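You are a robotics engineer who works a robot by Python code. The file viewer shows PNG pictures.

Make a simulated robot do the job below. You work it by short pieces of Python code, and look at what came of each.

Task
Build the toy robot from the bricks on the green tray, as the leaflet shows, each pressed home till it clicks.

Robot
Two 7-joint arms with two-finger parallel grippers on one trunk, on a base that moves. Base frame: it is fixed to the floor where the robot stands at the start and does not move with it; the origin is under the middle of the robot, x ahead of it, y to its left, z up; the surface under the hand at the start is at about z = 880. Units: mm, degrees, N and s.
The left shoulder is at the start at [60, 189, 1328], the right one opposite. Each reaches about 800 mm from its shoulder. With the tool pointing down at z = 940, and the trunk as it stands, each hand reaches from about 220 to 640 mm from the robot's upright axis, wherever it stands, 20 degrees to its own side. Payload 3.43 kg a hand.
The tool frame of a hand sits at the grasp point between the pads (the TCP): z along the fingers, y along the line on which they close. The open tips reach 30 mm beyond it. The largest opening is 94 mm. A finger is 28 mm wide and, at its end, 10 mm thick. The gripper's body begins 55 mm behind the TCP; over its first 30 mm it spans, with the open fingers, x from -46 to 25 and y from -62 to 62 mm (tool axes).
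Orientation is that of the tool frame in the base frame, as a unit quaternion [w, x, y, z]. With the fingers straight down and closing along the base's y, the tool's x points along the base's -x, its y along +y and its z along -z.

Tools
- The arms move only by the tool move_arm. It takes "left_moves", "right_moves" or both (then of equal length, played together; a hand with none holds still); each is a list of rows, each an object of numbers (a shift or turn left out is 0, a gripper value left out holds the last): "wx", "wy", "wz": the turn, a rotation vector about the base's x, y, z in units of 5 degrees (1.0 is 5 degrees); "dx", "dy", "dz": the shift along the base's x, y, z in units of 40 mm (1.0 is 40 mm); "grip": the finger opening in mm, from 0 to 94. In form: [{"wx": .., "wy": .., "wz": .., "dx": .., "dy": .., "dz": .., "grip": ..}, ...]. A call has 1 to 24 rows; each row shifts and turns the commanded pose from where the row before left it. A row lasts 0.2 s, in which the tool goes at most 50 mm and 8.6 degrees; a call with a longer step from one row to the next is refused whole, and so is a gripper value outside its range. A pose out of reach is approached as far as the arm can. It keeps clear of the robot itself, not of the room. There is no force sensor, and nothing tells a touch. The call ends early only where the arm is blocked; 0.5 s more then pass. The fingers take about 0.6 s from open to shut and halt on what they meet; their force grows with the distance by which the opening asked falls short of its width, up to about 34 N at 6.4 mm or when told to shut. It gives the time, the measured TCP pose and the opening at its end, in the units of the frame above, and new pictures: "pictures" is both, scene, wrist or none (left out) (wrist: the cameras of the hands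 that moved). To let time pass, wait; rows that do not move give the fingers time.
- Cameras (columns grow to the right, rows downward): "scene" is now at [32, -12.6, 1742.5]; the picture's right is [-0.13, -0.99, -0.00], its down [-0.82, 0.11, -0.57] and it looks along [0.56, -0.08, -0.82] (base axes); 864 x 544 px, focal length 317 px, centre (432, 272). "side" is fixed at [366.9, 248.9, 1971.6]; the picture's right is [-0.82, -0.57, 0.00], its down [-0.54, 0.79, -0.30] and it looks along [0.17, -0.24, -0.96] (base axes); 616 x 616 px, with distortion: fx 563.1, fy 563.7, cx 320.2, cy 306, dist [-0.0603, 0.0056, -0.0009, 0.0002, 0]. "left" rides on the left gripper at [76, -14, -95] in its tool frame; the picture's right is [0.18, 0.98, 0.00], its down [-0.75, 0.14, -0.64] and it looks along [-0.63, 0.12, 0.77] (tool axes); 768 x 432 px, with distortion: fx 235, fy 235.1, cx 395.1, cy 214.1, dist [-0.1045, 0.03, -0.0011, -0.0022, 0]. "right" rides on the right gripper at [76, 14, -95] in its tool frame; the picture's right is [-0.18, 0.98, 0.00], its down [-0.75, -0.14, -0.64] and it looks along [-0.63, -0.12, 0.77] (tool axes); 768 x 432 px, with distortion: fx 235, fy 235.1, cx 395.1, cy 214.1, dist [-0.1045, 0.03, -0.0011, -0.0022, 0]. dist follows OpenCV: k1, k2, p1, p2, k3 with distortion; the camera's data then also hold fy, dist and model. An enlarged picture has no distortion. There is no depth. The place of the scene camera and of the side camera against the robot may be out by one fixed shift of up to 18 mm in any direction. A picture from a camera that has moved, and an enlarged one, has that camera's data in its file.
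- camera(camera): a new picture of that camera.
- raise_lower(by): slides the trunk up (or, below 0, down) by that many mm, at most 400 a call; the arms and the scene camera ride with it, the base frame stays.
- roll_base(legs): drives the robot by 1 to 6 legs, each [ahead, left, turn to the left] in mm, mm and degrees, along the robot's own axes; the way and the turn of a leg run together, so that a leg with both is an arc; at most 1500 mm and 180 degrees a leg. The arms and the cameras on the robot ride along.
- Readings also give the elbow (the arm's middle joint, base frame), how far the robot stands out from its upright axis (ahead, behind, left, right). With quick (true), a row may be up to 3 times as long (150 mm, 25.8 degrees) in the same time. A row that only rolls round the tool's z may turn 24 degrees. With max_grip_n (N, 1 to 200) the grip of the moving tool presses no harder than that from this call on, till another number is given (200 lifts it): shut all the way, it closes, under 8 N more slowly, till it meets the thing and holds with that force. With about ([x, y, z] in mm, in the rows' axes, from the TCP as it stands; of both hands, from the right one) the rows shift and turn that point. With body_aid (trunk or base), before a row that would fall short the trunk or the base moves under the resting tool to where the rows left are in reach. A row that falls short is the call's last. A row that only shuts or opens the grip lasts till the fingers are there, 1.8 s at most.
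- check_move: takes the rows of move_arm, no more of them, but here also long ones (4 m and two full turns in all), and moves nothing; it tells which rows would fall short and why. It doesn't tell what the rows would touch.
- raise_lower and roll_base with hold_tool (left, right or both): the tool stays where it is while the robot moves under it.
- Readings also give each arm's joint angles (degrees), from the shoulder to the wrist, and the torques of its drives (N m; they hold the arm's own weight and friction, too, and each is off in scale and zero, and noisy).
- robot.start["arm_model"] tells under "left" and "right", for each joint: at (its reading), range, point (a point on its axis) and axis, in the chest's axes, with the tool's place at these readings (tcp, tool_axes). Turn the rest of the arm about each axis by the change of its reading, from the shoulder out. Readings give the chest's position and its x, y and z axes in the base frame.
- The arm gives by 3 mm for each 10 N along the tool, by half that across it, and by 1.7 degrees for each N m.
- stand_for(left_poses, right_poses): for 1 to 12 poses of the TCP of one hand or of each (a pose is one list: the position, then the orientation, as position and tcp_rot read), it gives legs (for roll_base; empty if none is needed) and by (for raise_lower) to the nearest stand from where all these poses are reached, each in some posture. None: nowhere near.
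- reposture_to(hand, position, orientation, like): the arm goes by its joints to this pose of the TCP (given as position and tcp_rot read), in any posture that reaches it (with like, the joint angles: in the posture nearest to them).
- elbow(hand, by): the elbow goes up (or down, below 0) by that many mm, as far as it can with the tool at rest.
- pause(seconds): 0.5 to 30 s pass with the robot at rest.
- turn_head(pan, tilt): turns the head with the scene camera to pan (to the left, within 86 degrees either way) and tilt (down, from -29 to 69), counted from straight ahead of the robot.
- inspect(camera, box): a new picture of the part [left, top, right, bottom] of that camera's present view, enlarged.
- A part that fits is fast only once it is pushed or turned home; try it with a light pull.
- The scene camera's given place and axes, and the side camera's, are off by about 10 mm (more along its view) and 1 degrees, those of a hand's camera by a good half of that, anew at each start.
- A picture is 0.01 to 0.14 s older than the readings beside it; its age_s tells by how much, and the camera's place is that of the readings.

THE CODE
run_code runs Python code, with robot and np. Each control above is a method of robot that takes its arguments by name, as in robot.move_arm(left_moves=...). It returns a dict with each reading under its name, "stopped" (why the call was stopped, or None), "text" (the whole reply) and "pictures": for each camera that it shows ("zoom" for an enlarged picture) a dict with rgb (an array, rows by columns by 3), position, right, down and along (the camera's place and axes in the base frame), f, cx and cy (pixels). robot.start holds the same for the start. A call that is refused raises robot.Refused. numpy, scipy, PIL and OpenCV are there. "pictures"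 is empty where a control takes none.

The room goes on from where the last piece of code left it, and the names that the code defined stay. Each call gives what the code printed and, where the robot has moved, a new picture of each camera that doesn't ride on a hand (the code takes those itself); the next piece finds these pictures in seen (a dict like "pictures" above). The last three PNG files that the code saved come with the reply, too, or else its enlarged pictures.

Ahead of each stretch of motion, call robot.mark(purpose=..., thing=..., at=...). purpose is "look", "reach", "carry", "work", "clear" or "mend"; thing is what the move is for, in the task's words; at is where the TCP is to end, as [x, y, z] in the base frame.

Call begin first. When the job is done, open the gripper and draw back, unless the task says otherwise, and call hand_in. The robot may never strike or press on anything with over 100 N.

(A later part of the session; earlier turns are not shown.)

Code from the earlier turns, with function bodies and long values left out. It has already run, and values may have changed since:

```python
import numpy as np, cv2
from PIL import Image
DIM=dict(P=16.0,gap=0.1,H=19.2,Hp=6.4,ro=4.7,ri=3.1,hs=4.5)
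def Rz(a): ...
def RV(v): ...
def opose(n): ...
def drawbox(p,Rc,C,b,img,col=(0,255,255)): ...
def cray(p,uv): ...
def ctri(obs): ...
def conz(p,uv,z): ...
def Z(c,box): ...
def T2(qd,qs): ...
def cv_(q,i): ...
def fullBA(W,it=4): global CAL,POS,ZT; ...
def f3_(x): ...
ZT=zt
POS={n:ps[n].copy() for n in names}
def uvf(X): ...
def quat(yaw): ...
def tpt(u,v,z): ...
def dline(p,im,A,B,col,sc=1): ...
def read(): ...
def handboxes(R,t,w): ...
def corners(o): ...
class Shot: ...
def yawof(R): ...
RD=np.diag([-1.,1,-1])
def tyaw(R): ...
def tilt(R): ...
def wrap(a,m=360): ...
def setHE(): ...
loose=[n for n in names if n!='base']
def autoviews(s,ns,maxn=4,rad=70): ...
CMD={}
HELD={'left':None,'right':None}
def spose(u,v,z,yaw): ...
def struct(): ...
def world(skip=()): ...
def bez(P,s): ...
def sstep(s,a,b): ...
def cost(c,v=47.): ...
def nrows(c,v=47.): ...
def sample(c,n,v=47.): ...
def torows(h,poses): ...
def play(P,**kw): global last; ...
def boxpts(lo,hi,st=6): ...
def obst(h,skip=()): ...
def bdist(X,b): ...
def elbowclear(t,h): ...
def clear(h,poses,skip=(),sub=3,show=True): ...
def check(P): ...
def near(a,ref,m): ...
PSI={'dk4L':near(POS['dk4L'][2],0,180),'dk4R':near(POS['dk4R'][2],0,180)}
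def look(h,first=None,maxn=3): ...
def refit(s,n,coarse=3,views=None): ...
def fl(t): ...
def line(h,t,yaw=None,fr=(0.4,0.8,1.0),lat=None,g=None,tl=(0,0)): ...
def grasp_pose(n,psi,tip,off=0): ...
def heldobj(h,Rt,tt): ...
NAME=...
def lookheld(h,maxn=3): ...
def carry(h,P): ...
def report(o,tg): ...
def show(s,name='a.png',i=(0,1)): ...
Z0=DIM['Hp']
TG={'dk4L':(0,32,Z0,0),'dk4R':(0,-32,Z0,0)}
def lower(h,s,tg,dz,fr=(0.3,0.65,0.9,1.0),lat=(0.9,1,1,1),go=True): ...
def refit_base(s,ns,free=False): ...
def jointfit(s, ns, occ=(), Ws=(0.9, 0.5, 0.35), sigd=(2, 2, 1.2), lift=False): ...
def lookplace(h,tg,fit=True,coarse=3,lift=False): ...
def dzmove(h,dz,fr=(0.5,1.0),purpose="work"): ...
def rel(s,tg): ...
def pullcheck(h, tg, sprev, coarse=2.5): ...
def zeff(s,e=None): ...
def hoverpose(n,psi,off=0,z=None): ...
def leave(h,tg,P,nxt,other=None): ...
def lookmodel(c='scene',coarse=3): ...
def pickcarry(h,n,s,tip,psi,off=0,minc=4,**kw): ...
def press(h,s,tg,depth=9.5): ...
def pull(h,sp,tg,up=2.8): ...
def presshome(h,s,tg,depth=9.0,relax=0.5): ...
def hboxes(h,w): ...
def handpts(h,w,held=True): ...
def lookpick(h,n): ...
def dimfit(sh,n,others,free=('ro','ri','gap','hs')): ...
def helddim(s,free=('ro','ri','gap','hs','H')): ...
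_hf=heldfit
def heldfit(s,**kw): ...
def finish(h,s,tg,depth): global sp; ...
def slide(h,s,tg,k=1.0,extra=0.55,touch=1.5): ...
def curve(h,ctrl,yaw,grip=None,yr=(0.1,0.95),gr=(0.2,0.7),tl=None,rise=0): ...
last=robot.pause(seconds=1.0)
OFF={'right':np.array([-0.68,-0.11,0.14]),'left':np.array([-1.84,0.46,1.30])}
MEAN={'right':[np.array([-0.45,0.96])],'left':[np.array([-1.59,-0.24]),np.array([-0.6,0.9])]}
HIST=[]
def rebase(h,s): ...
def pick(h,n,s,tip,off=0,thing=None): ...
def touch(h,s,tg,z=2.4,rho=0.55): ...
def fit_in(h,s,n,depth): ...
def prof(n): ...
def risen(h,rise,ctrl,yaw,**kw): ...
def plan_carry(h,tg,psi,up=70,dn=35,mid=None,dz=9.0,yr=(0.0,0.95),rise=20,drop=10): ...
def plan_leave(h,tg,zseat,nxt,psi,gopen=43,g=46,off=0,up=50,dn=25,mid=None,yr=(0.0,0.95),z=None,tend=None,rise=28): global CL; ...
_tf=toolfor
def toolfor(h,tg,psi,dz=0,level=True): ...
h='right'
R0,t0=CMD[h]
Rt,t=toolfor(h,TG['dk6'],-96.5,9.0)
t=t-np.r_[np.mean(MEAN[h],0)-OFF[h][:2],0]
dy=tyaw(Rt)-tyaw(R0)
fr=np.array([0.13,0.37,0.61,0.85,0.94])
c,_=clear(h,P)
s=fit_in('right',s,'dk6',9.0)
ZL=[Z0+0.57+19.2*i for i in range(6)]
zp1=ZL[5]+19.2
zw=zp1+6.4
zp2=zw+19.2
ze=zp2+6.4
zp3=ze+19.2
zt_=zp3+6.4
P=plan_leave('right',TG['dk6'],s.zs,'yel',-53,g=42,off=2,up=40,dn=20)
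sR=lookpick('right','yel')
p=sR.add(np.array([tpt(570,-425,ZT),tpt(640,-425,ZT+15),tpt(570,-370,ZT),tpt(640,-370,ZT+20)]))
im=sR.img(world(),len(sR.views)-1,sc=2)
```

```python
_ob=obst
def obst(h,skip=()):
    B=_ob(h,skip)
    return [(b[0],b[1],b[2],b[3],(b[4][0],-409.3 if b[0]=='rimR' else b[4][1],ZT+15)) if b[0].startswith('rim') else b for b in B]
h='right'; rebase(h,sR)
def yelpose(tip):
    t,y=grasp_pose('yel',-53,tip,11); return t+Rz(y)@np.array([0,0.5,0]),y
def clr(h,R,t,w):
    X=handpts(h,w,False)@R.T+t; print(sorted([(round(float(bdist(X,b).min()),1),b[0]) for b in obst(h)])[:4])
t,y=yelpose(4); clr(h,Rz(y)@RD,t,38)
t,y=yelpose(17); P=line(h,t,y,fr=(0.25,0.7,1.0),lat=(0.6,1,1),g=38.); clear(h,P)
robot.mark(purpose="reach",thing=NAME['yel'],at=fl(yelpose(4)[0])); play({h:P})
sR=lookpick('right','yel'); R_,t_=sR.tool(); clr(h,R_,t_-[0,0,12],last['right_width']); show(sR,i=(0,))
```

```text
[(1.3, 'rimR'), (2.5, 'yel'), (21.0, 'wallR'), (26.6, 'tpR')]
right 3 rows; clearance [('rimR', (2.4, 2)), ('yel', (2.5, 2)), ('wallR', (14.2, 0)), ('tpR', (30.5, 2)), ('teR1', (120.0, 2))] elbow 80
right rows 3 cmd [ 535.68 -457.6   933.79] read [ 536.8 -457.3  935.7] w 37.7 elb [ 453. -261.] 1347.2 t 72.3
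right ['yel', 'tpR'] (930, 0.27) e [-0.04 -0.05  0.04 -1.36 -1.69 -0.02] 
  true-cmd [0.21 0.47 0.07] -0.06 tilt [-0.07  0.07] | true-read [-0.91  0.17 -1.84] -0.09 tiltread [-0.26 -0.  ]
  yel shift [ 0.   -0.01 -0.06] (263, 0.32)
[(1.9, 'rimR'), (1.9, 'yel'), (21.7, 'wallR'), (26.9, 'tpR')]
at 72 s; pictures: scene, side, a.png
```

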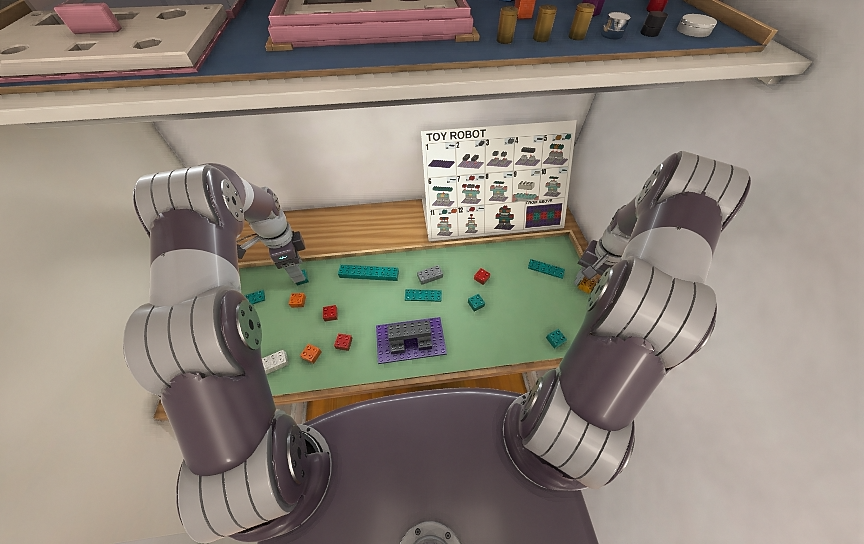

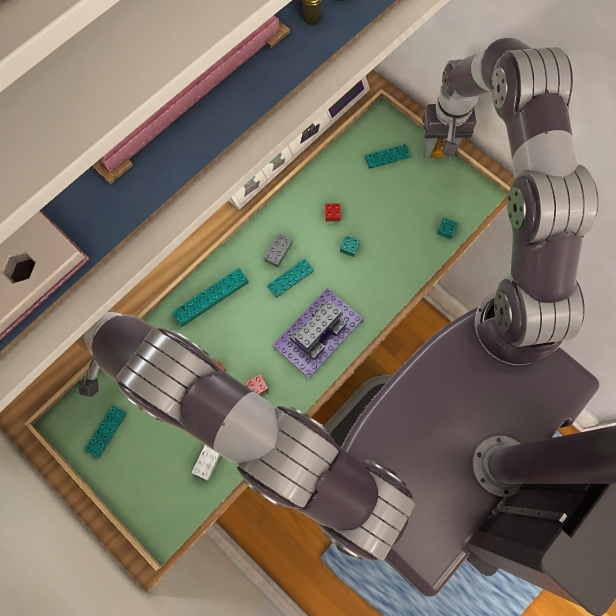

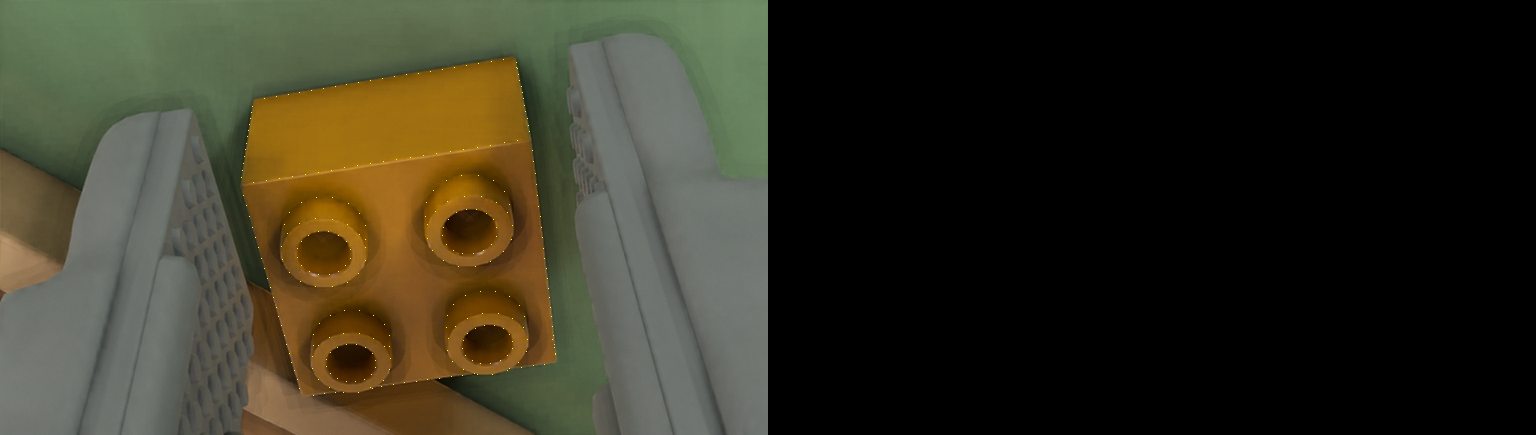

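```python
rebase(h,sR); t=CMD[h][1].copy(); t[2]=ZT+30+4.5
P=line(h,t,fr=(0.4,0.8,1.0),tl=None)
play({h:P+[P[-1],(P[-1][0],P[-1][1],0.)]})
n='yel'; loose.remove(n); k,R,tb=opose(n); Rt,tt=CMD[h]; HELD[h]=(n,Rt.T@R,Rt.T@(tb-tt)); assert 28<last['right_width']<33
s,o=lookheld(h); PSI['yelp']=-96.5
P=plan_carry(h,TG['yel'],-96.5,up=105,dn=25,rise=24); c,el=clear(h,P,show=False); print([fl(p[1]) for p in P])
assert c>1 and el>15
carry(h,P)
s=lookplace(h,TG['yel']); show(s)
```

```text
right rows 5 cmd [ 535.89 -457.13  921.29] read [ 535.9 -458.8  922.2] w 30.5 elb [ 459. -262.] 1336.7 t 73.6
right ['tpR'] (658, 0.25) true-cmd [-0.21 -0.58  0.45] 0.02 tilt [0.01 0.2 ]
 held yel in tool [-11.53  -0.08  35.11] change [-0.23  0.82  0.61  0.07 -0.31 -0.03] (208, 0.27) sd [0.23 0.08 0.27 0.31 0.26 0.25]
 brick at [ 542.45 -466.95  886.6 ] -142.85446347438497 tilt [-0.22  0.  ]
right 17 rows; clearance [('rimR', (1.4, 1)), ('dk6', (5.1, 16)), ('wallR', (21.7, 1)), ('gyL', (24.3, 16)), ('gyR', (24.4, 16))] elbow 67
[[535.9, -457.1, 929.3], [535.9, -457.1, 945.3], [535.5, -445.2, 966.0], [534.1, -406.2, 985.0], [532.6, -362.1, 996.5], [531.0, -317.3, 1004.3], [529.5, -272.0, 1009.9], [527.9, -226.7, 1013.9], [526.3, -181.2, 1016.6], [524.8, -135.7, 1018.1], [523.2, -90.1, 1018.5], [521.6, -44.6, 1017.4], [520.2, -2.4, 1014.4], [519.3, 23.2, 1009.9], [519.0, 31.0, 1004.8], [519.0, 31.0, 997.8], [519.0, 31.0, 994.8]]
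right rows 17 cmd [519.01  30.97 994.79] read [519.4  30.5 997.3] w 30.4 elb [387.  13.] 1434.3 t 77.9
right ['gy4', 'tpM'] (3961, 0.25) model moved [-0.12 -0.01 -0.03  0.   -0.    0.  ] 
 true-cmd [-0.14  0.19 -0.  ] -0.0 tilt [ 0.05 -0.19] true-read [-0.53  0.66 -2.51]
 held yel in tool [-11.39   0.02  35.05] change [ 0.11  0.09 -0.07 -0.03  0.18 -0.04] (419, 0.24) sd [0.21 0.09 0.25 0.31 0.27 0.25]
 brick - place (u,v,z) [-0.76 -0.06  9.05] yaw 0.07 lean(u,v) deg [-0.24  0.05]
at 78 s; pictures: scene, side, a.png
```

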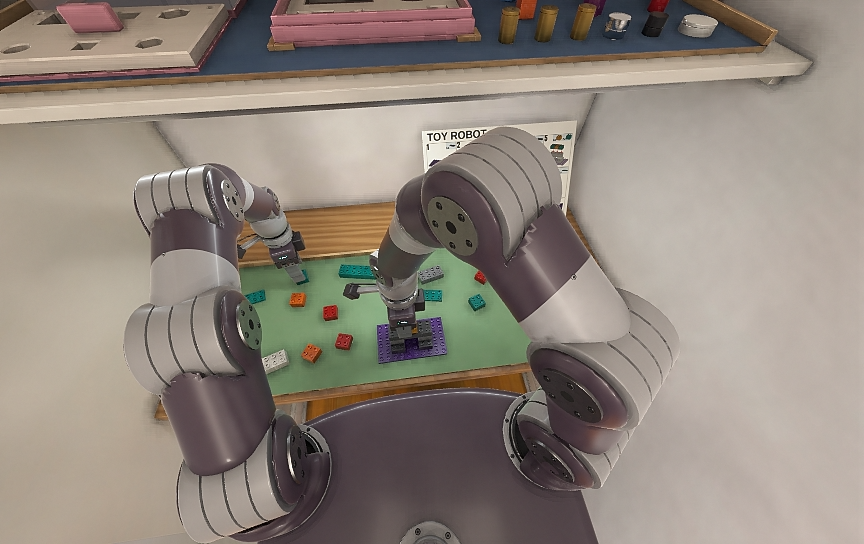

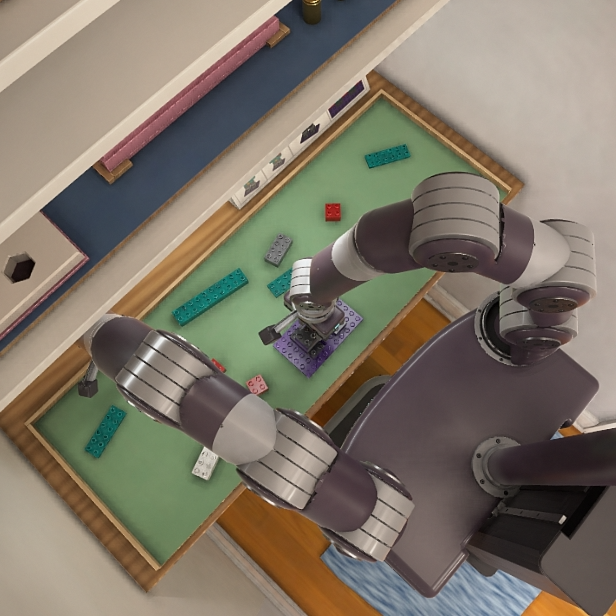

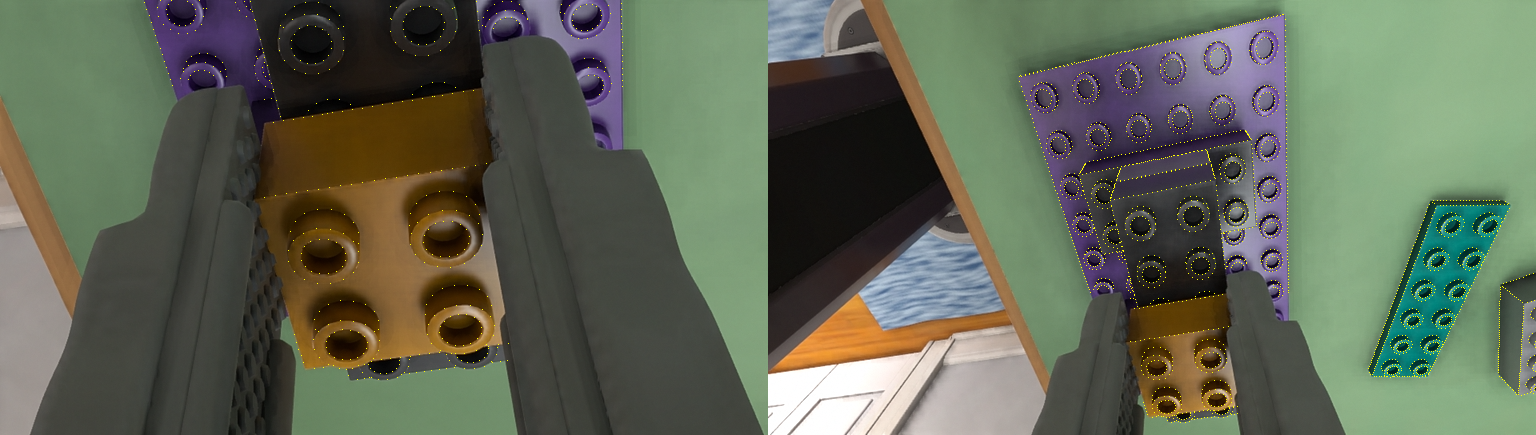

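```python
s=fit_in('right',s,'yel',7.0)
```

```text
right rows 4 cmd [519.15  31.07 988.14] read [519.9  30.  990. ] w 30.4 elb [393.  15.] 1428.0 t 78.9
[-0.39, -8.23, -6.25, -2.74, 0.16, -0.13, 0.02]
right ['gy4', 'tpM'] (3939, 0.25) model moved [-0.   -0.01  0.    0.   -0.    0.  ] 
 true-cmd [ 0.4  -1.12  1.83] 0.06 tilt [ 0.06 -0.24] true-read [-0.35 -0.05 -0.04]
 held yel in tool [-11.37   0.03  34.99] change [ 0.02  0.01 -0.06 -0.03  0.    0.  ] (417, 0.23) sd [0.21 0.09 0.25 0.31 0.27 0.25]
 brick - place (u,v,z) [ 0.1  -1.12  4.28] yaw 0.07 lean(u,v) deg [-0.31  0.02]
 seated False abs error hover [-1.82  0.82] touch [-1.42 -0.3 ]
right rows 2 cmd [519.21  32.74 988.46] read [519.9  31.2 990.1] w 30.4 elb [393.  12.] 1427.2 t 79.7
[-0.75, -9.97, -7.51, -3.21, 0.07, -0.02, 0.07]
right ['gy4', 'tpM'] (3831, 0.25) model moved [ 0.29  0.41 -0.24 -0.   -0.    0.  ] 
 true-cmd [ 0.85 -1.21  0.51] -0.26 tilt [-0.06 -0.15] true-read [ 0.16  0.34 -1.12]
 held yel in tool [-11.38   0.03  35.  ] change [-0.01 -0.01  0.01 -0.01 -0.02 -0.  ] (418, 0.22) sd [0.21 0.08 0.24 0.31 0.26 0.25]
 brick - place (u,v,z) [ 0.04 -0.02  3.31] yaw -0.09 lean(u,v) deg [-0.25  0.18]
 seated True
right rows 3 cmd [519.64  32.14 978.67] read [521.2  32.1 986.9] w 30.4 elb [394.  17.] 1423.3 t 80.5
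[0.13, -4.87, -4.22, -1.94, 0.09, -0.59, -0.05]
right ['gy4', 'tpM'] (3788, 0.25) model moved [-0.    0.28 -0.08 -0.   -0.    0.  ] 
 true-cmd [ 0.56 -0.29  7.13] -0.34 tilt [-0.13  0.04] true-read [-1.   -0.25 -1.1 ]
 held yel in tool [-11.49   0.04  35.11] change [-0.1   0.01  0.11 -0.01 -0.11 -0.01] (417, 0.25) sd [0.21 0.08 0.25 0.31 0.26 0.24]
 brick - place (u,v,z) [ 0.06 -0.15  0.04] yaw -0.06 lean(u,v) deg [-0.07  0.39]
 gap 0.2
right rows 2 cmd [519.64  32.14 988.6 ] read [519.5  31.8 990.1] w 30.4 elb [392.  15.] 1427.1 t 81.3
[-0.42, -9.98, -7.73, -3.34, 0.05, 0.04, 0.05]
 held yel in tool [-11.51   0.06  35.12] change [-0.    0.02  0.02 -0.01 -0.06 -0.01] (209, 0.16) sd [0.29 0.14 0.35 0.37 0.41 0.39]
 brick - place (u,v,z) [ 0.03 -0.18  0.04] yaw 0.02 lean(u,v) deg [-0.18  0.44]
 hand rose [-0.16 -0.07  3.37] (1981, 0.23) true-cmd [ 0.4  -0.36  0.57]
 hand against model since the press [-0.13 -0.01  0.02] (1653, 0.31) | gap before 0.04 now 0.04
 gap 0.2 -> 0.25
at 81 s; pictures: scene, side, a.png
```

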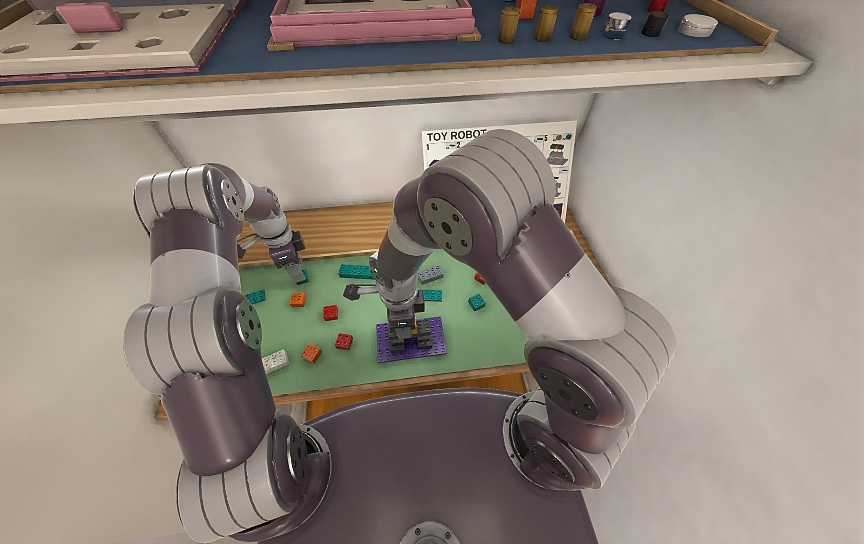

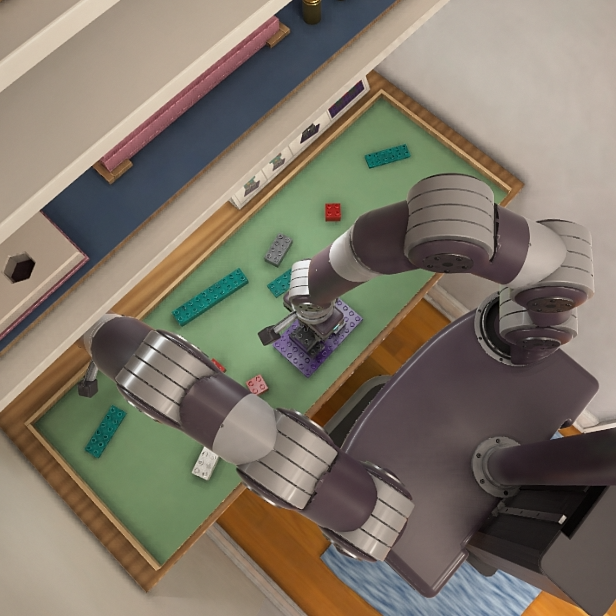

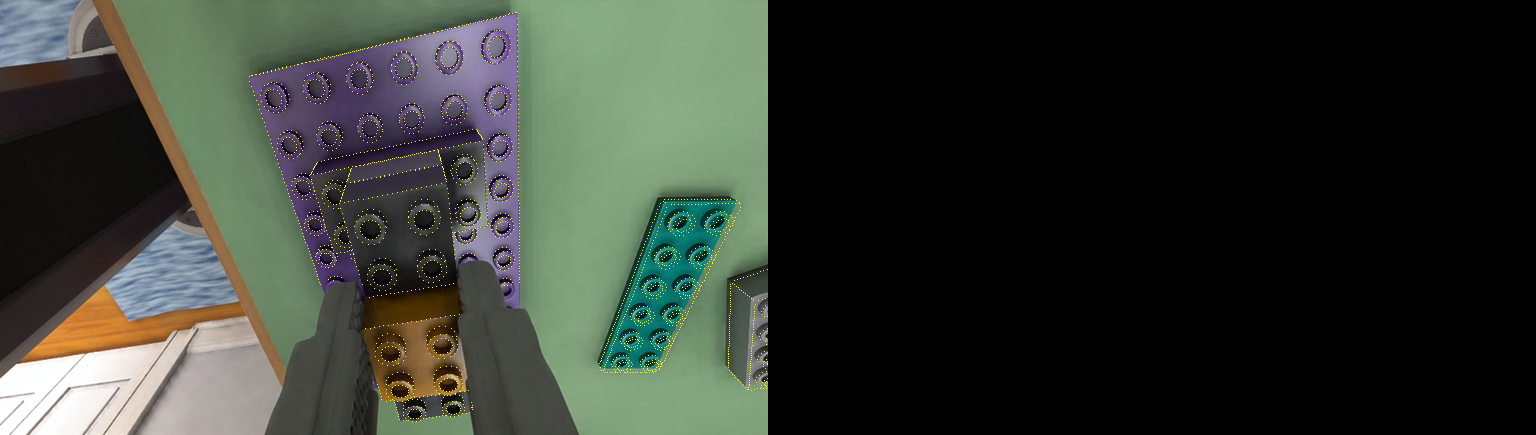

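```python
P=plan_leave('right',TG['yel'],s.zs,'teR1',-78,g=44,off=-1.5,up=40,dn=25)
assert CL[0]>3 and CL[1]>15
r=robot.check_move(right_moves=torows('right',P)); print(r['text'][:200]); assert 'every row' in r['text']
leave('right',TG['yel'],P,'teR1')
sC=lookmodel()
sL=lookpick('left','teL'); show(sL,i=(0,)); assert sL.ok
def side(tg,dv): return (tg[0],tg[1]+dv,tg[2],tg[3])
h='left'; pick(h,'teL',sL,3.5,1.5); assert 28<last['left_width']<33
s,o=lookheld(h); PSI['teLp']=-96.5
P=plan_carry(h,side(TG['teL'],2.8),-96.5,up=75,dn=25,mid=[[560,130,1020]]); c,el=clear(h,P,show=False); print([fl(p[1]) for p in P])
assert c>1 and el>15
carry(h,P)
s=lookplace(h,TG['teL']); show(s)
```

```text
right 13 rows; clearance [('yel', (5.0, 0)), ('dk6', (6.0, 0)), ('teR1', (14.3, 12)), ('rimN', (22.1, 12)), ('gyL', (23.0, 0))] elbow 100
every row is in reach
right rows 2 cmd [519.64  32.14 985.8 ] read [519.4  31.3 988.2] w 43.4 elb [394.  16.] 1425.3 t 82.0
right rows 13 cmd [ 426.33 -316.8   952.79] read [ 428.1 -317.   955. ] w 43.4 elb [ 394. -199.] 1420.3 t 85.7
scene ['gy4', 'redR', 'teR2', 'tpM', 'or2', 'redL2', 'redL1'] (8220, 0.23) model moved [ 0.04 -0.01 -0.01  0.   -0.    0.  ]
left ['teL', 'or1', 'redL2', 'redL1'] (1290, 0.34) e [ 0.01 -0.02  0.01 -2.38 -0.58  0.99] 
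  true-cmd [ 0.4  -1.42 -1.72] 0.1 tilt [-0.04  0.07] | true-read [ 0.92  0.88 -1.13] -0.12 tiltread [ 0.09 -0.08]
  teL shift [ 0.02  0.   -0.11] (376, 0.37)
left 3 rows; clearance [('teL', (7.0, 2)), ('or1', (12.3, 2)), ('rimF', (19.5, 2)), ('te10', (80.8, 0)), ('redL1', (82.5, 2))] elbow 39
left rows 5 cmd [767.39 265.7  920.29] read [767.9 265.  922.2] w 30.7 elb [524. 334.] 1318.1 t 88.0
left ['or1', 'redL1'] (556, 0.29) true-cmd [0.17 0.13 0.57] 0.2 tilt [-0.05 -0.18]
 held teL in tool [-1.76 -0.08 33.98] change [-0.25 -0.11  0.48 -0.02 -0.13  0.04] (222, 0.32) sd [0.22 0.09 0.26 0.31 0.27 0.26]
 brick at [767.76 264.03 886.88] -174.2611558039611 tilt [-0.16 -0.25]
left 14 rows; clearance [('yel', (1.5, 13)), ('dk6', (5.1, 13)), ('or1', (19.2, 0)), ('gyL', (24.3, 13)), ('rimF', (26.6, 0))] elbow 32
[[767.4, 265.7, 927.0], [767.4, 265.7, 940.3], [757.7, 259.2, 959.3], [728.1, 238.6, 977.8], [695.2, 214.6, 990.2], [662.3, 189.3, 999.5], [629.7, 163.0, 1006.9], [597.7, 135.5, 1012.6], [566.8, 106.5, 1016.4], [539.7, 77.7, 1016.7], [525.4, 59.2, 1011.2], [523.2, 55.5, 1003.7], [523.2, 55.5, 996.7], [523.2, 55.5, 993.7]]
left rows 14 cmd [523.16  55.47 993.66] read [524.   56.4 995.2] w 30.7 elb [389. 197.] 1436.2 t 91.4
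left ['teR2', 'gy4', 'te10', 'tpM'] (5101, 0.28) model moved [-0.13  0.03  0.02  0.   -0.    0.  ] 
 true-cmd [0.38 0.49 0.21] 0.22 tilt [ 0.21 -0.02] true-read [-0.47 -0.44 -1.33]
 held teL in tool [-1.59 -0.09 33.8 ] change [ 0.17 -0.01 -0.19 -0.04  0.02  0.09] (472, 0.28) sd [0.19 0.08 0.22 0.29 0.23 0.23]
 brick - place (u,v,z) [0.28 2.29 9.39] yaw 0.11 lean(u,v) deg [-0.09 -0.12]
at 91 s; pictures: scene, side, a.png
```

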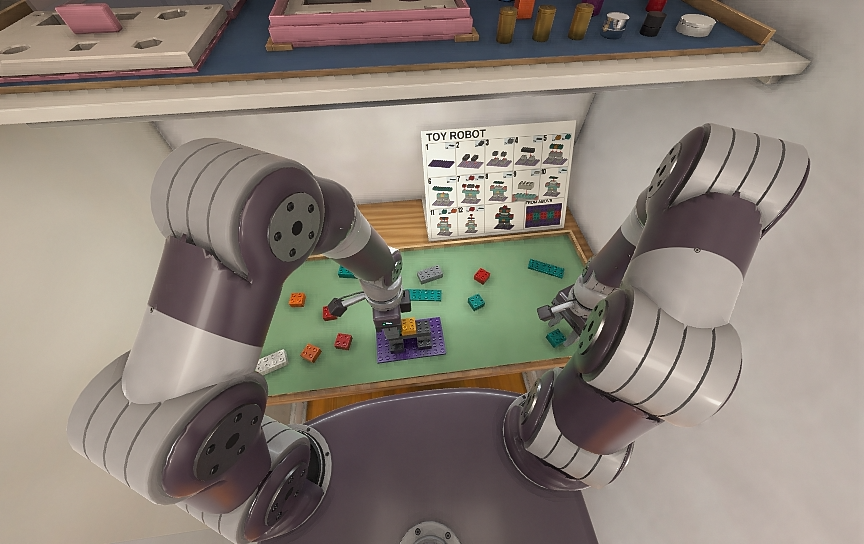

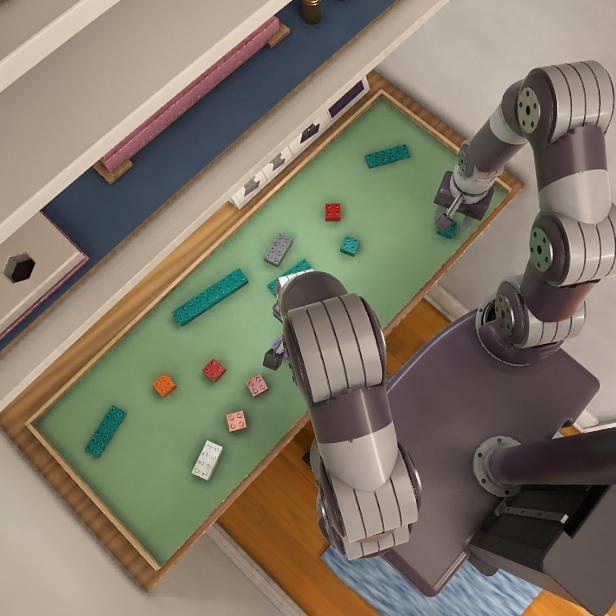

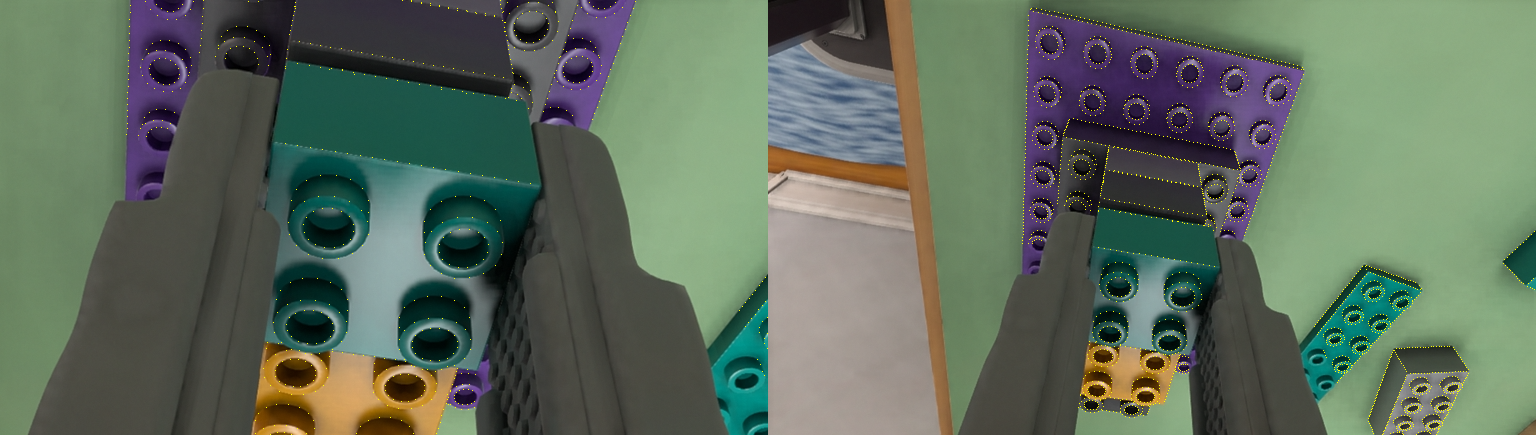

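```python
def touch(h,s,tg,z=2.4,rho=0.55,dv=0):
    rebase(h,s); R0,t0=CMD[h]; Rs=spose(0,0,0,0)[0]
    dy=-wrap(yawof(s.o[1])-yawof(Rs),90); R1=Rz(dy*0.8)@R0; tr=HELD[h][2]
    b=np.r_[(1-rho)*(np.mean(MEAN[h],0)-OFF[h][:2]),0]
    t=spose(*side(tg,dv))[1]+[0,0,z]-R1@tr-b; z0=s.err[2]
    zs=np.array([z0-(z0-5.2)*0.55,5.2,3.8,z]); fr=(z0-zs)/(z0-z)
    P=line(h,t,tyaw(R1),fr=fr,lat=(0.6,1,1,1),tl=None)
    robot.mark(purpose="work",thing=NAME[HELD[h][0]],at=fl(t)); play({h:P}); print(last[h+'_joint torques'])
    s=lookplace(h,tg); s.seated=np.abs(s.err[:2]).max()<0.5 and s.err[2]<3.85
    a=(OFF[h]+s.tool()[1]-CMD[h][1])[:2]; MEAN[h].append(a); HIST.append((h,HELD[h][0],OFF[h][:2].copy(),a,(t-t0)[:2],s.seated))
    print(' seated',s.seated,'abs error hover',OFF[h][:2],'touch',a); return s
def fit_in(h,s,n,depth,dv=0):
    s=touch(h,s,TG[n],dv=dv)
    if not s.seated and 3.5<s.err[2]<4.8 and np.abs(s.err[:2]).max()<2.5: s=slide(h,s,TG[n])
    if s.seated: return finish(h,s,TG[n],depth)
    show(s); s.fast=False; return s
s=fit_in('left',s,'teL',7.5,dv=-0.3)
```

```text
left rows 4 cmd [522.94  53.06 986.88] read [522.4  53.4 988.6] w 30.7 elb [392. 196.] 1433.3 t 92.3
[-0.88, -8.76, -6.96, -2.91, -0.07, -0.16, 0.06]
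left ['teR2', 'gy4', 'te10', 'tpM'] (5119, 0.28) model moved [-0.42 -0.88  0.2  -0.   -0.    0.  ] 
 true-cmd [-0.48 -0.24  1.01] 0.04 tilt [ 0.14 -0.03] true-read [ 0.06 -0.58 -0.71]
 held teL in tool [-1.53 -0.1  33.7 ] change [ 0.06 -0.01 -0.09 -0.01  0.   -0.01] (454, 0.23) sd [0.19 0.08 0.22 0.3  0.24 0.24]
 brick - place (u,v,z) [ 0.03 -0.01  3.5 ] yaw -0.13 lean(u,v) deg [-0.11 -0.05]
 seated True abs error hover [-1.06 -0.47] touch [-1.54 -0.71]
left rows 3 cmd [522.7   52.94 976.88] read [522.5  52.3 985.1] w 30.7 elb [397. 194.] 1431.0 t 93.1
[-1.45, -3.46, -2.48, -0.17, -0.11, -0.11, -0.19]
left ['gy4', 'te10', 'tpM'] (4833, 0.28) model moved [-0.    0.01 -0.   -0.   -0.    0.  ] 
 true-cmd [-0.35 -0.    7.6 ] 0.02 tilt [ 0.   -0.16] true-read [-0.15  0.64 -0.61]
 held teL in tool [-1.42 -0.09 33.67] change [ 0.08  0.01 -0.03  0.01  0.14 -0.01] (446, 0.3) sd [0.19 0.08 0.23 0.3  0.25 0.24]
 brick - place (u,v,z) [0.   0.12 0.14] yaw -0.14 lean(u,v) deg [-0.25 -0.06]
 gap 0.0
left rows 2 cmd [522.7   52.94 987.29] read [521.6  53.2 988.8] w 30.7 elb [393. 195.] 1434.9 t 93.9
[-0.27, -9.91, -8.21, -2.93, -0.08, 0.02, 0.08]
 held teL in tool [-1.39 -0.07 33.64] change [ 0.04  0.03 -0.03  0.02 -0.02 -0.01] (207, 0.2) sd [0.28 0.13 0.34 0.36 0.39 0.37]
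 brick - place (u,v,z) [0.01 0.16 0.19] yaw -0.29 lean(u,v) deg [-0.24 -0.03]
 hand rose [-0.66  0.77  3.42] (3163, 0.29) true-cmd [-1.    0.76  0.62]
 hand against model since the press [-0.01  0.01  0.02] (1442, 0.24) | gap before 0.14 now 0.19
 gap 0.0 -> 0.01
at 94 s; pictures: scene, side, a.png
```

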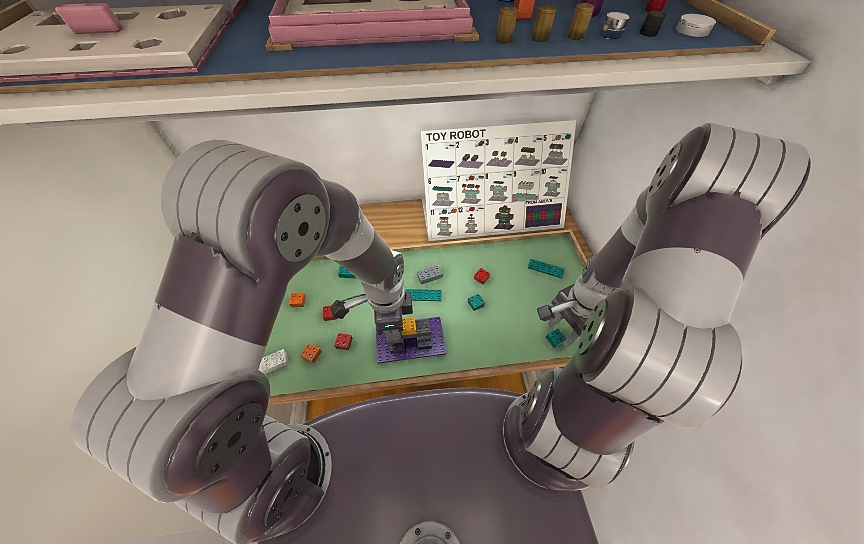

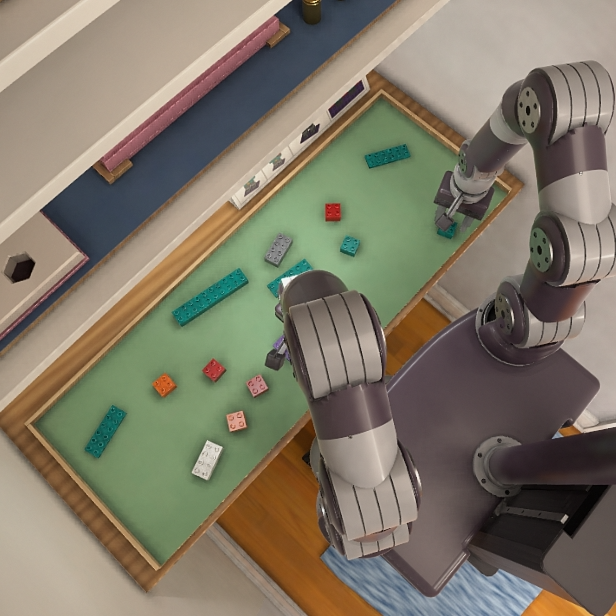

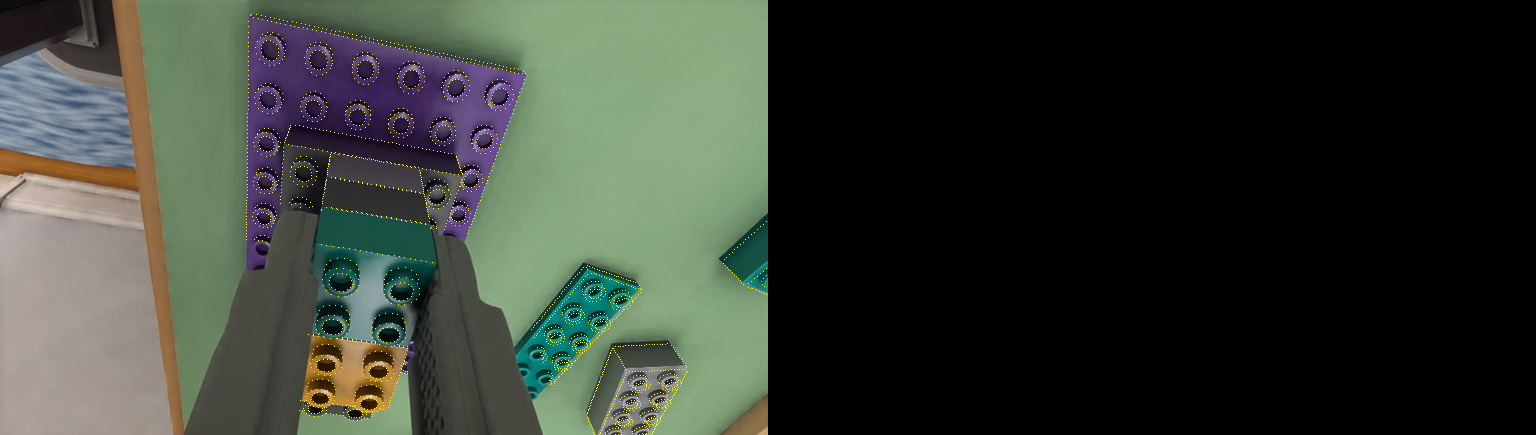

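```python
def go_leave(h,n,s,nxt,psi,**kw):
    assert s.fast
    P=plan_leave(h,TG[n],s.zs,nxt,psi,**kw); assert CL[0]>3 and CL[1]>15
    r=robot.check_move(**{h+'_moves':torows(h,P)}); assert 'every row' in r['text'],r['text']
    leave(h,TG[n],P,nxt)
def go_pick(h,n,tip,off=0,psi=-96.5):
    s=lookpick(h,n); show(s,i=(0,)); assert s.ok
    pick(h,n,s,tip,off); assert 28<last[h+'_width']<33
    s,o=lookheld(h); s.o=o; PSI[n+'p']=psi; return s
def go_carry(h,n,dv=0,psi=-96.5,minc=3,**kw):
    P=plan_carry(h,side(TG[n],dv),psi,**kw); c,el=clear(h,P,show=False)
    assert c>minc and el>15
    r=robot.check_move(**{h+'_moves':torows(h,P)}); assert 'every row' in r['text'],r['text']
    carry(h,P); s=lookplace(h,TG[n]); show(s); return s
go_leave('left','teL',s,'te10',-109,up=35,dn=20)
sC=lookmodel()
s=go_pick('right','teR1',3.5,-1.5)
s=go_carry('right','teR1',dv=-2.8,up=100,dn=25,minc=1)
```

```text
left 10 rows; clearance [('teL', (1.8, 4)), ('dk6', (5.5, 0)), ('yel', (6.3, 0)), ('te10', (14.7, 9)), ('gyL', (21.6, 0))] elbow 33
Traceback (most recent call last):
  File "code64", line 16, in <module>
    go_leave('left','teL',s,'te10',-109,up=35,dn=20)
    ~~~~~~~~^^^^^^^^^^^^^^^^^^^^^^^^^^^^^^^^^^^^^^^^
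  File "code64", line 4, in go_leave
    P=plan_leave(h,TG[n],s.zs,nxt,psi,**kw); assert CL[0]>3 and CL[1]>15
                                                    ^^^^^^^^^^^^^^^^^^^^
AssertionError
at 94 s; pictures: none, as the robot has not moved
```

```python
def midlevel(h,zs,nxt,f=0.45,dz=38):
    t0=CMD[h][1]; return [[*(t0[:2]+f*(POS[nxt][:2]-t0[:2])),zs+dz]]
go_leave('left','teL',s,'te10',-109,up=42,dn=22,rise=30,mid=midlevel('left',s.zs,'te10'))
sC=lookmodel()
s=go_pick('right','teR1',3.5,-1.5)
s=go_carry('right','teR1',dv=-2.8,up=100,dn=25,minc=1)
```

```text
left 10 rows; clearance [('teL', (5.1, 0)), ('dk6', (5.5, 0)), ('yel', (6.3, 0)), ('te10', (14.7, 9)), ('gyL', (21.7, 0))] elbow 33
left rows 2 cmd [522.7   52.94 984.49] read [523.   53.5 986.1] w 42.8 elb [395. 193.] 1431.1 t 95.0
left rows 10 cmd [734.44  85.56 952.79] read [735.9  89.1 955.1] w 45.7 elb [513. 231.] 1342.1 t 97.6
scene ['gy4', 'redR', 'teR2', 'tpM', 'or2', 'redL2', 'redL1'] (8284, 0.22) model moved [-0.45  1.41 -0.14  0.   -0.    0.  ]
right ['teR1', 'tpR'] (821, 0.4) e [-0.   -0.02  0.12 -0.84  0.53 -0.04] 
  true-cmd [-0.28 -1.21  1.36] -0.16 tilt [0.14 0.32] | true-read [-0.24 -0.81 -2.34] 0.02 tiltread [0.2  0.43]
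  teR1 shift [-0.01  0.   -0.07] (265, 0.37)
right 3 rows; clearance [('teR1', (5.8, 1)), ('rimN', (6.8, 2)), ('rimR', (125.9, 2)), ('teR2', (144.6, 2)), ('wallR', (149.4, 0))] elbow 85
right rows 5 cmd [ 426.32 -316.79  920.29] read [ 427.3 -315.3  919.4] w 30.6 elb [ 413. -213.] 1391.5 t 99.7
right [] None true-cmd [ 0.77  2.1  -1.26] -0.2 tilt [-0.26  0.17]
 held teR1 in tool [ 0.11 -0.01 31.55] change [-1.38 -0.09 -1.95  0.02  0.31 -0.15] (223, 0.43) sd [0.18 0.08 0.24 0.3  0.25 0.25]
 brick at [ 426.96 -314.73  887.48] -168.18238052211262 tilt [-0.03  0.09]
right 14 rows; clearance [('yel', (4.0, 13)), ('dk6', (5.1, 13)), ('rimN', (12.3, 0)), ('gyR', (24.3, 13)), ('teL', (36.0, 13))] elbow 89
right rows 14 cmd [512.01 -14.56 991.23] read [512.6 -14.5 992.9] w 30.6 elb [391. -12.] 1437.3 t 102.8
right ['gy4', 'redR', 'tpM'] (3899, 0.27) model moved [-0.09 -0.03  0.01  0.   -0.   -0.  ] 
 true-cmd [ 0.37 -0.08  0.06] 0.02 tilt [-0.51 -0.2 ] true-read [-0.22 -0.13 -1.61]
 held teR1 in tool [-0.12 -0.   31.65] change [-0.17  0.01  0.09 -0.01 -0.33  0.02] (338, 0.43) sd [0.21 0.08 0.26 0.3  0.32 0.27]
 brick - place (u,v,z) [-0.47 -4.44  8.97] yaw -0.0 lean(u,v) deg [-0.4  0.6]
at 103 s; pictures: scene, side, a.png
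```

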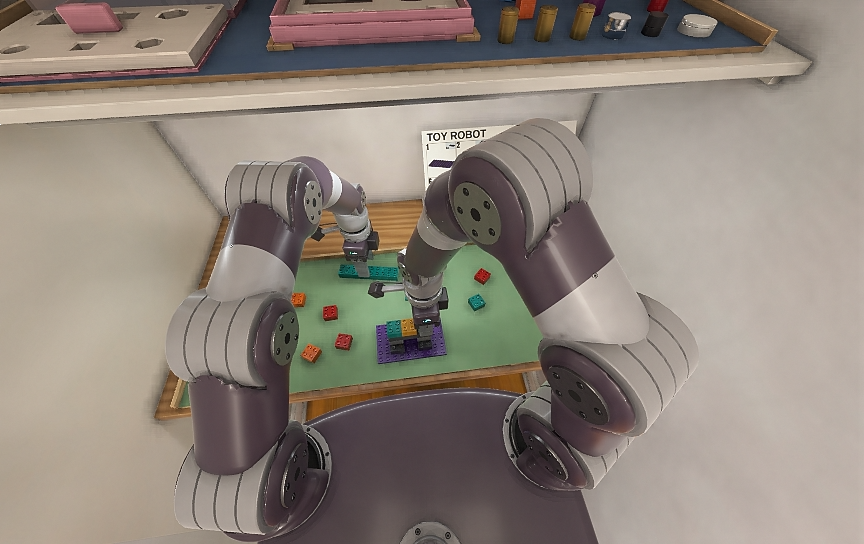

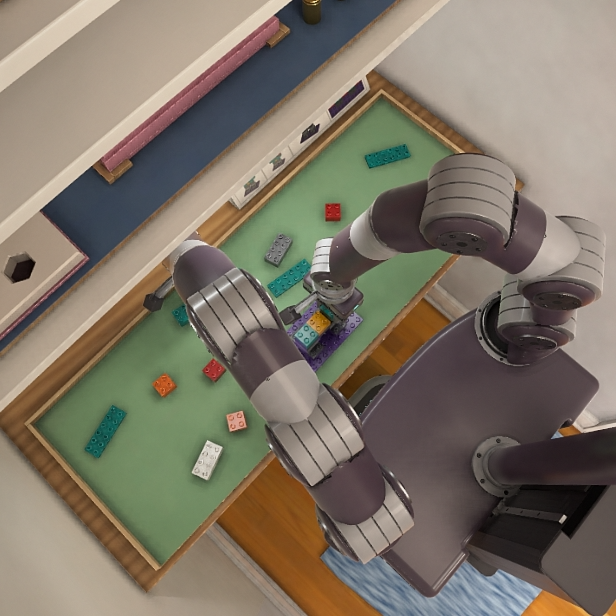

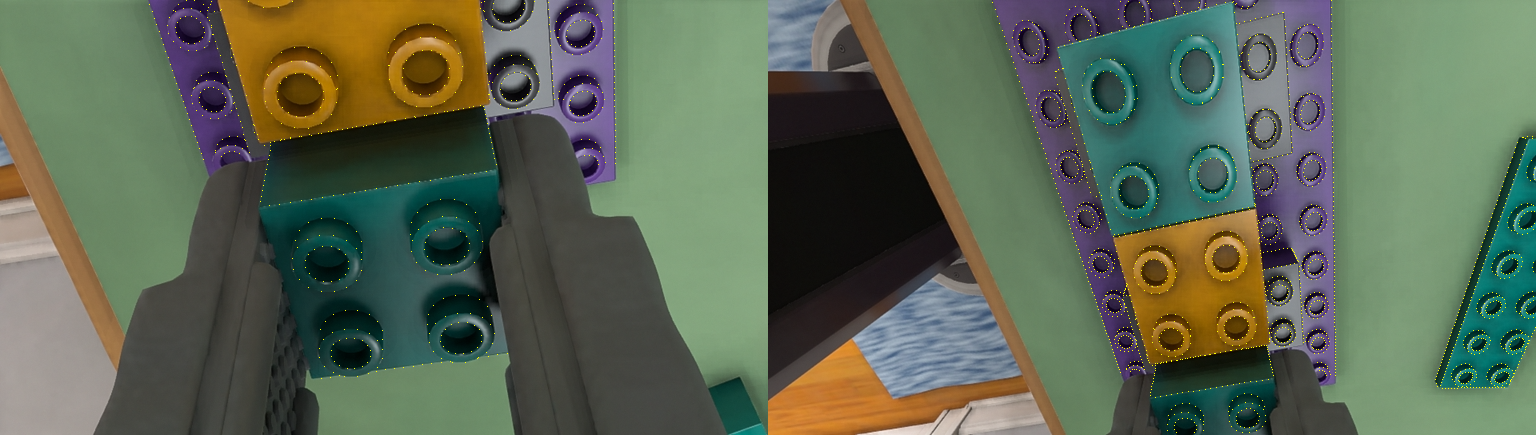

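```python
def heldfit(s,**kw):
    DIM['ext']=0.35; kw.setdefault('occ',struct()[1:])
    try: return _hf(s,**kw)
    finally: DIM['ext']=0
def touch(h,s,tg,z=2.4,rho=0.55,dv=0):
    rebase(h,s); R0,t0=CMD[h]; Rs=spose(0,0,0,0)[0]
    dy=-wrap(yawof(s.o[1])-yawof(Rs),90); tl=tilt(R0)-0.4*tilt(s.o[1]@RD); R1=RV([*tl,0])@Rz(tyaw(R0)+dy*0.8)@RD; tr=HELD[h][2]
    b=np.r_[(1-rho)*(np.mean(MEAN[h],0)-OFF[h][:2]),0]
    t=spose(*side(tg,dv))[1]+[0,0,z]-R1@tr-b; z0=s.err[2]
    zs=np.array([z0-(z0-5.4)*0.55,5.4,3.9,z]); fr=(z0-zs)/(z0-z)
    P=line(h,t,tyaw(R1),fr=fr,lat=(0.6,1,1,1),tl=tl)
    robot.mark(purpose="work",thing=NAME[HELD[h][0]],at=fl(t)); play({h:P}); print(last[h+'_joint torques'])
    s=lookplace(h,tg); s.seated=np.abs(s.err[:2]).max()<0.5 and s.err[2]<3.85
    a=(OFF[h]+s.tool()[1]-CMD[h][1])[:2]; MEAN[h].append(a); HIST.append((h,HELD[h][0],OFF[h][:2].copy(),a,(t-t0)[:2],s.seated))
    print(' seated',s.seated,'abs error hover',OFF[h][:2],'touch',a); return s
s.o=heldfit(s,sig=(1,.5,1,.4,.7,.7),coarse=0); s.err=report(s.o,TG['teR1'])
s=fit_in('right',s,'teR1',7.5,dv=0.3)
```

```text
held teR1 in tool [-0.36 -0.04 31.83] change [-0.2  -0.03  0.18  0.02 -0.28 -0.01] (338, 0.5) sd [0.22 0.09 0.29 0.3  0.31 0.28]
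 brick - place (u,v,z) [-0.5  -4.69  8.79] yaw 0.01 lean(u,v) deg [-0.39  0.88]
right rows 4 cmd [513.2  -10.45 984.9 ] read [514.4 -10.2 985.8] w 30.6 elb [396.  -3.] 1429.8 t 103.9
[-1.46, -8.6, -7.32, -3.49, 0.23, -0.27, 0.05]
right ['gy4', 'tpM'] (3576, 0.28) model moved [-0.03  1.   -0.07  0.   -0.   -0.  ] 
 true-cmd [0.27 0.31 0.3 ] -0.04 tilt [0.01 0.21] true-read [-0.94  0.06 -0.6 ]
 held teR1 in tool [-0.1  -0.01 31.6 ] change [ 0.23  0.02 -0.23 -0.02  0.22 -0.01] (304, 0.41) sd [0.27 0.09 0.3  0.33 0.36 0.26]
 brick - place (u,v,z) [-0.05 -0.56  2.92] yaw 0.04 lean(u,v) deg [0.07 0.2 ]
 seated False abs error hover [-1.73 -0.47] touch [-1.46 -0.16]
at 104 s; pictures: scene, side, a.png
```

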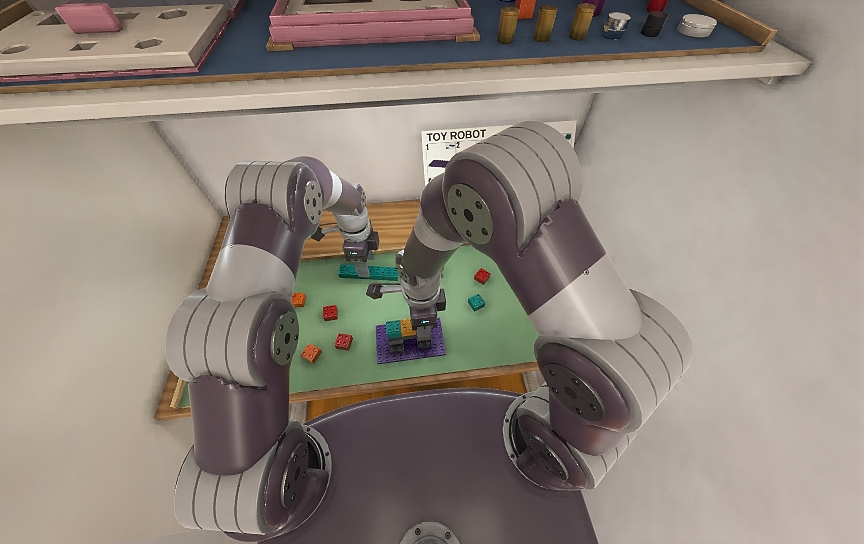

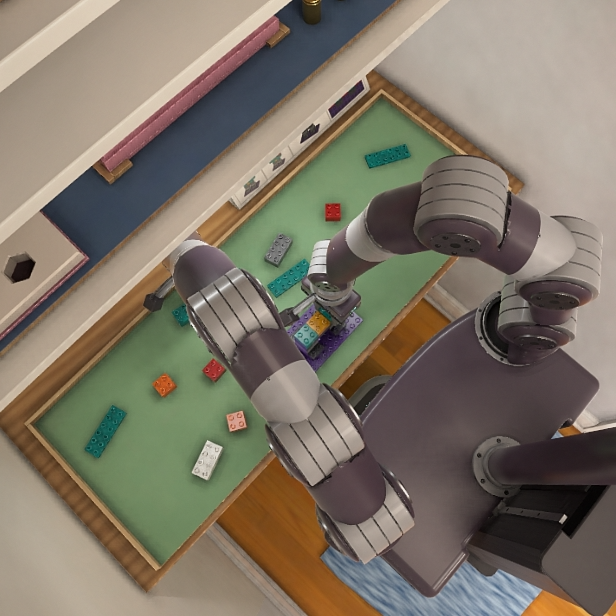

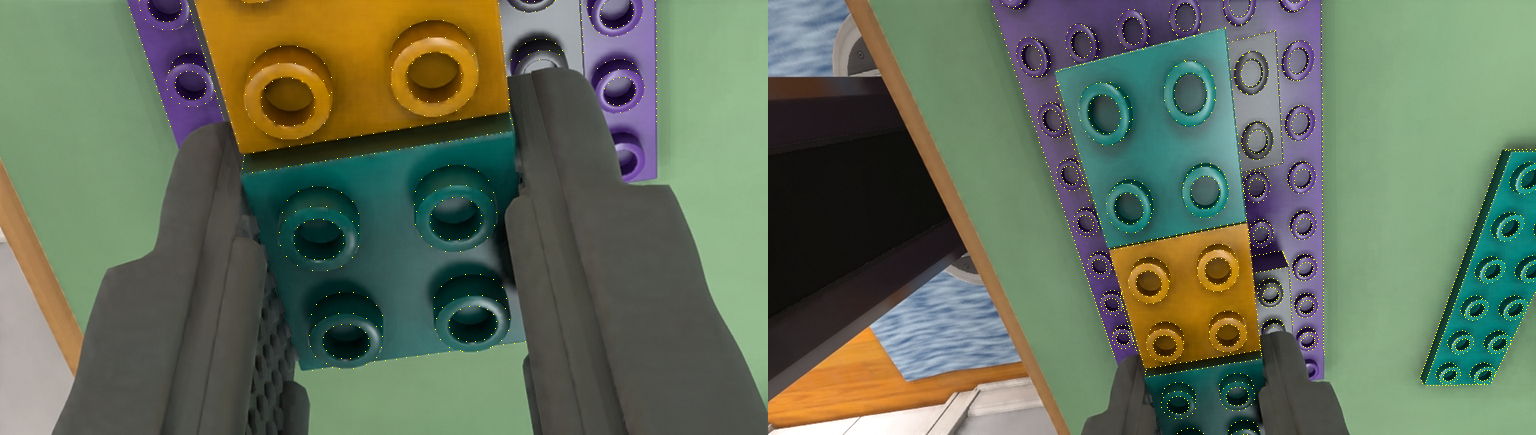

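```python
s.err[2]=3.3
s=finish('right',s,TG['teR1'],7.0)
```

```text
right rows 3 cmd [513.33 -10.29 974.9 ] read [513.8 -11.  982.3] w 30.6 elb [398.  -7.] 1428.6 t 104.7
[-0.76, -3.98, -2.94, -1.23, 0.43, -1.13, -0.06]
right ['gy4', 'tpM'] (3543, 0.27) model moved [ 0.03  0.08  0.01  0.   -0.   -0.  ] 
 true-cmd [0.13 0.34 6.94] -0.03 tilt [-0.2  0.1] true-read [-0.34  1.05 -0.46]
 held teR1 in tool [ 0.1   0.   31.41] change [ 0.17  0.01 -0.19 -0.02  0.17 -0.  ] (306, 0.34) sd [0.28 0.09 0.31 0.32 0.36 0.26]
 brick - place (u,v,z) [-0.   -0.37 -0.25] yaw 0.03 lean(u,v) deg [-0.09  0.22]
 gap 0.23
right rows 2 cmd [513.33 -10.29 984.64] read [513.2 -10.6 984.7] w 30.6 elb [396.  -4.] 1431.3 t 106.1
[-0.05, -9.5, -7.08, -2.78, 0.12, -0.09, 0.02]
 held teR1 in tool [ 0.11  0.02 31.46] change [ 0.    0.01  0.06 -0.01  0.05  0.02] (193, 0.19) sd [0.29 0.14 0.37 0.37 0.42 0.39]
 brick - place (u,v,z) [-0.   -0.39 -0.37] yaw 0.02 lean(u,v) deg [-0.09  0.15]
 hand rose [-0.07  0.18  1.83] (1781, 0.19) true-cmd [ 0.06  0.52 -0.97]
 hand against model since the press [-0.01 -0.05 -0.06] (1538, 0.31) | gap before -0.25 now -0.37
 gap 0.23 -> 0.15
at 106 s; pictures: scene, side, a.png
```

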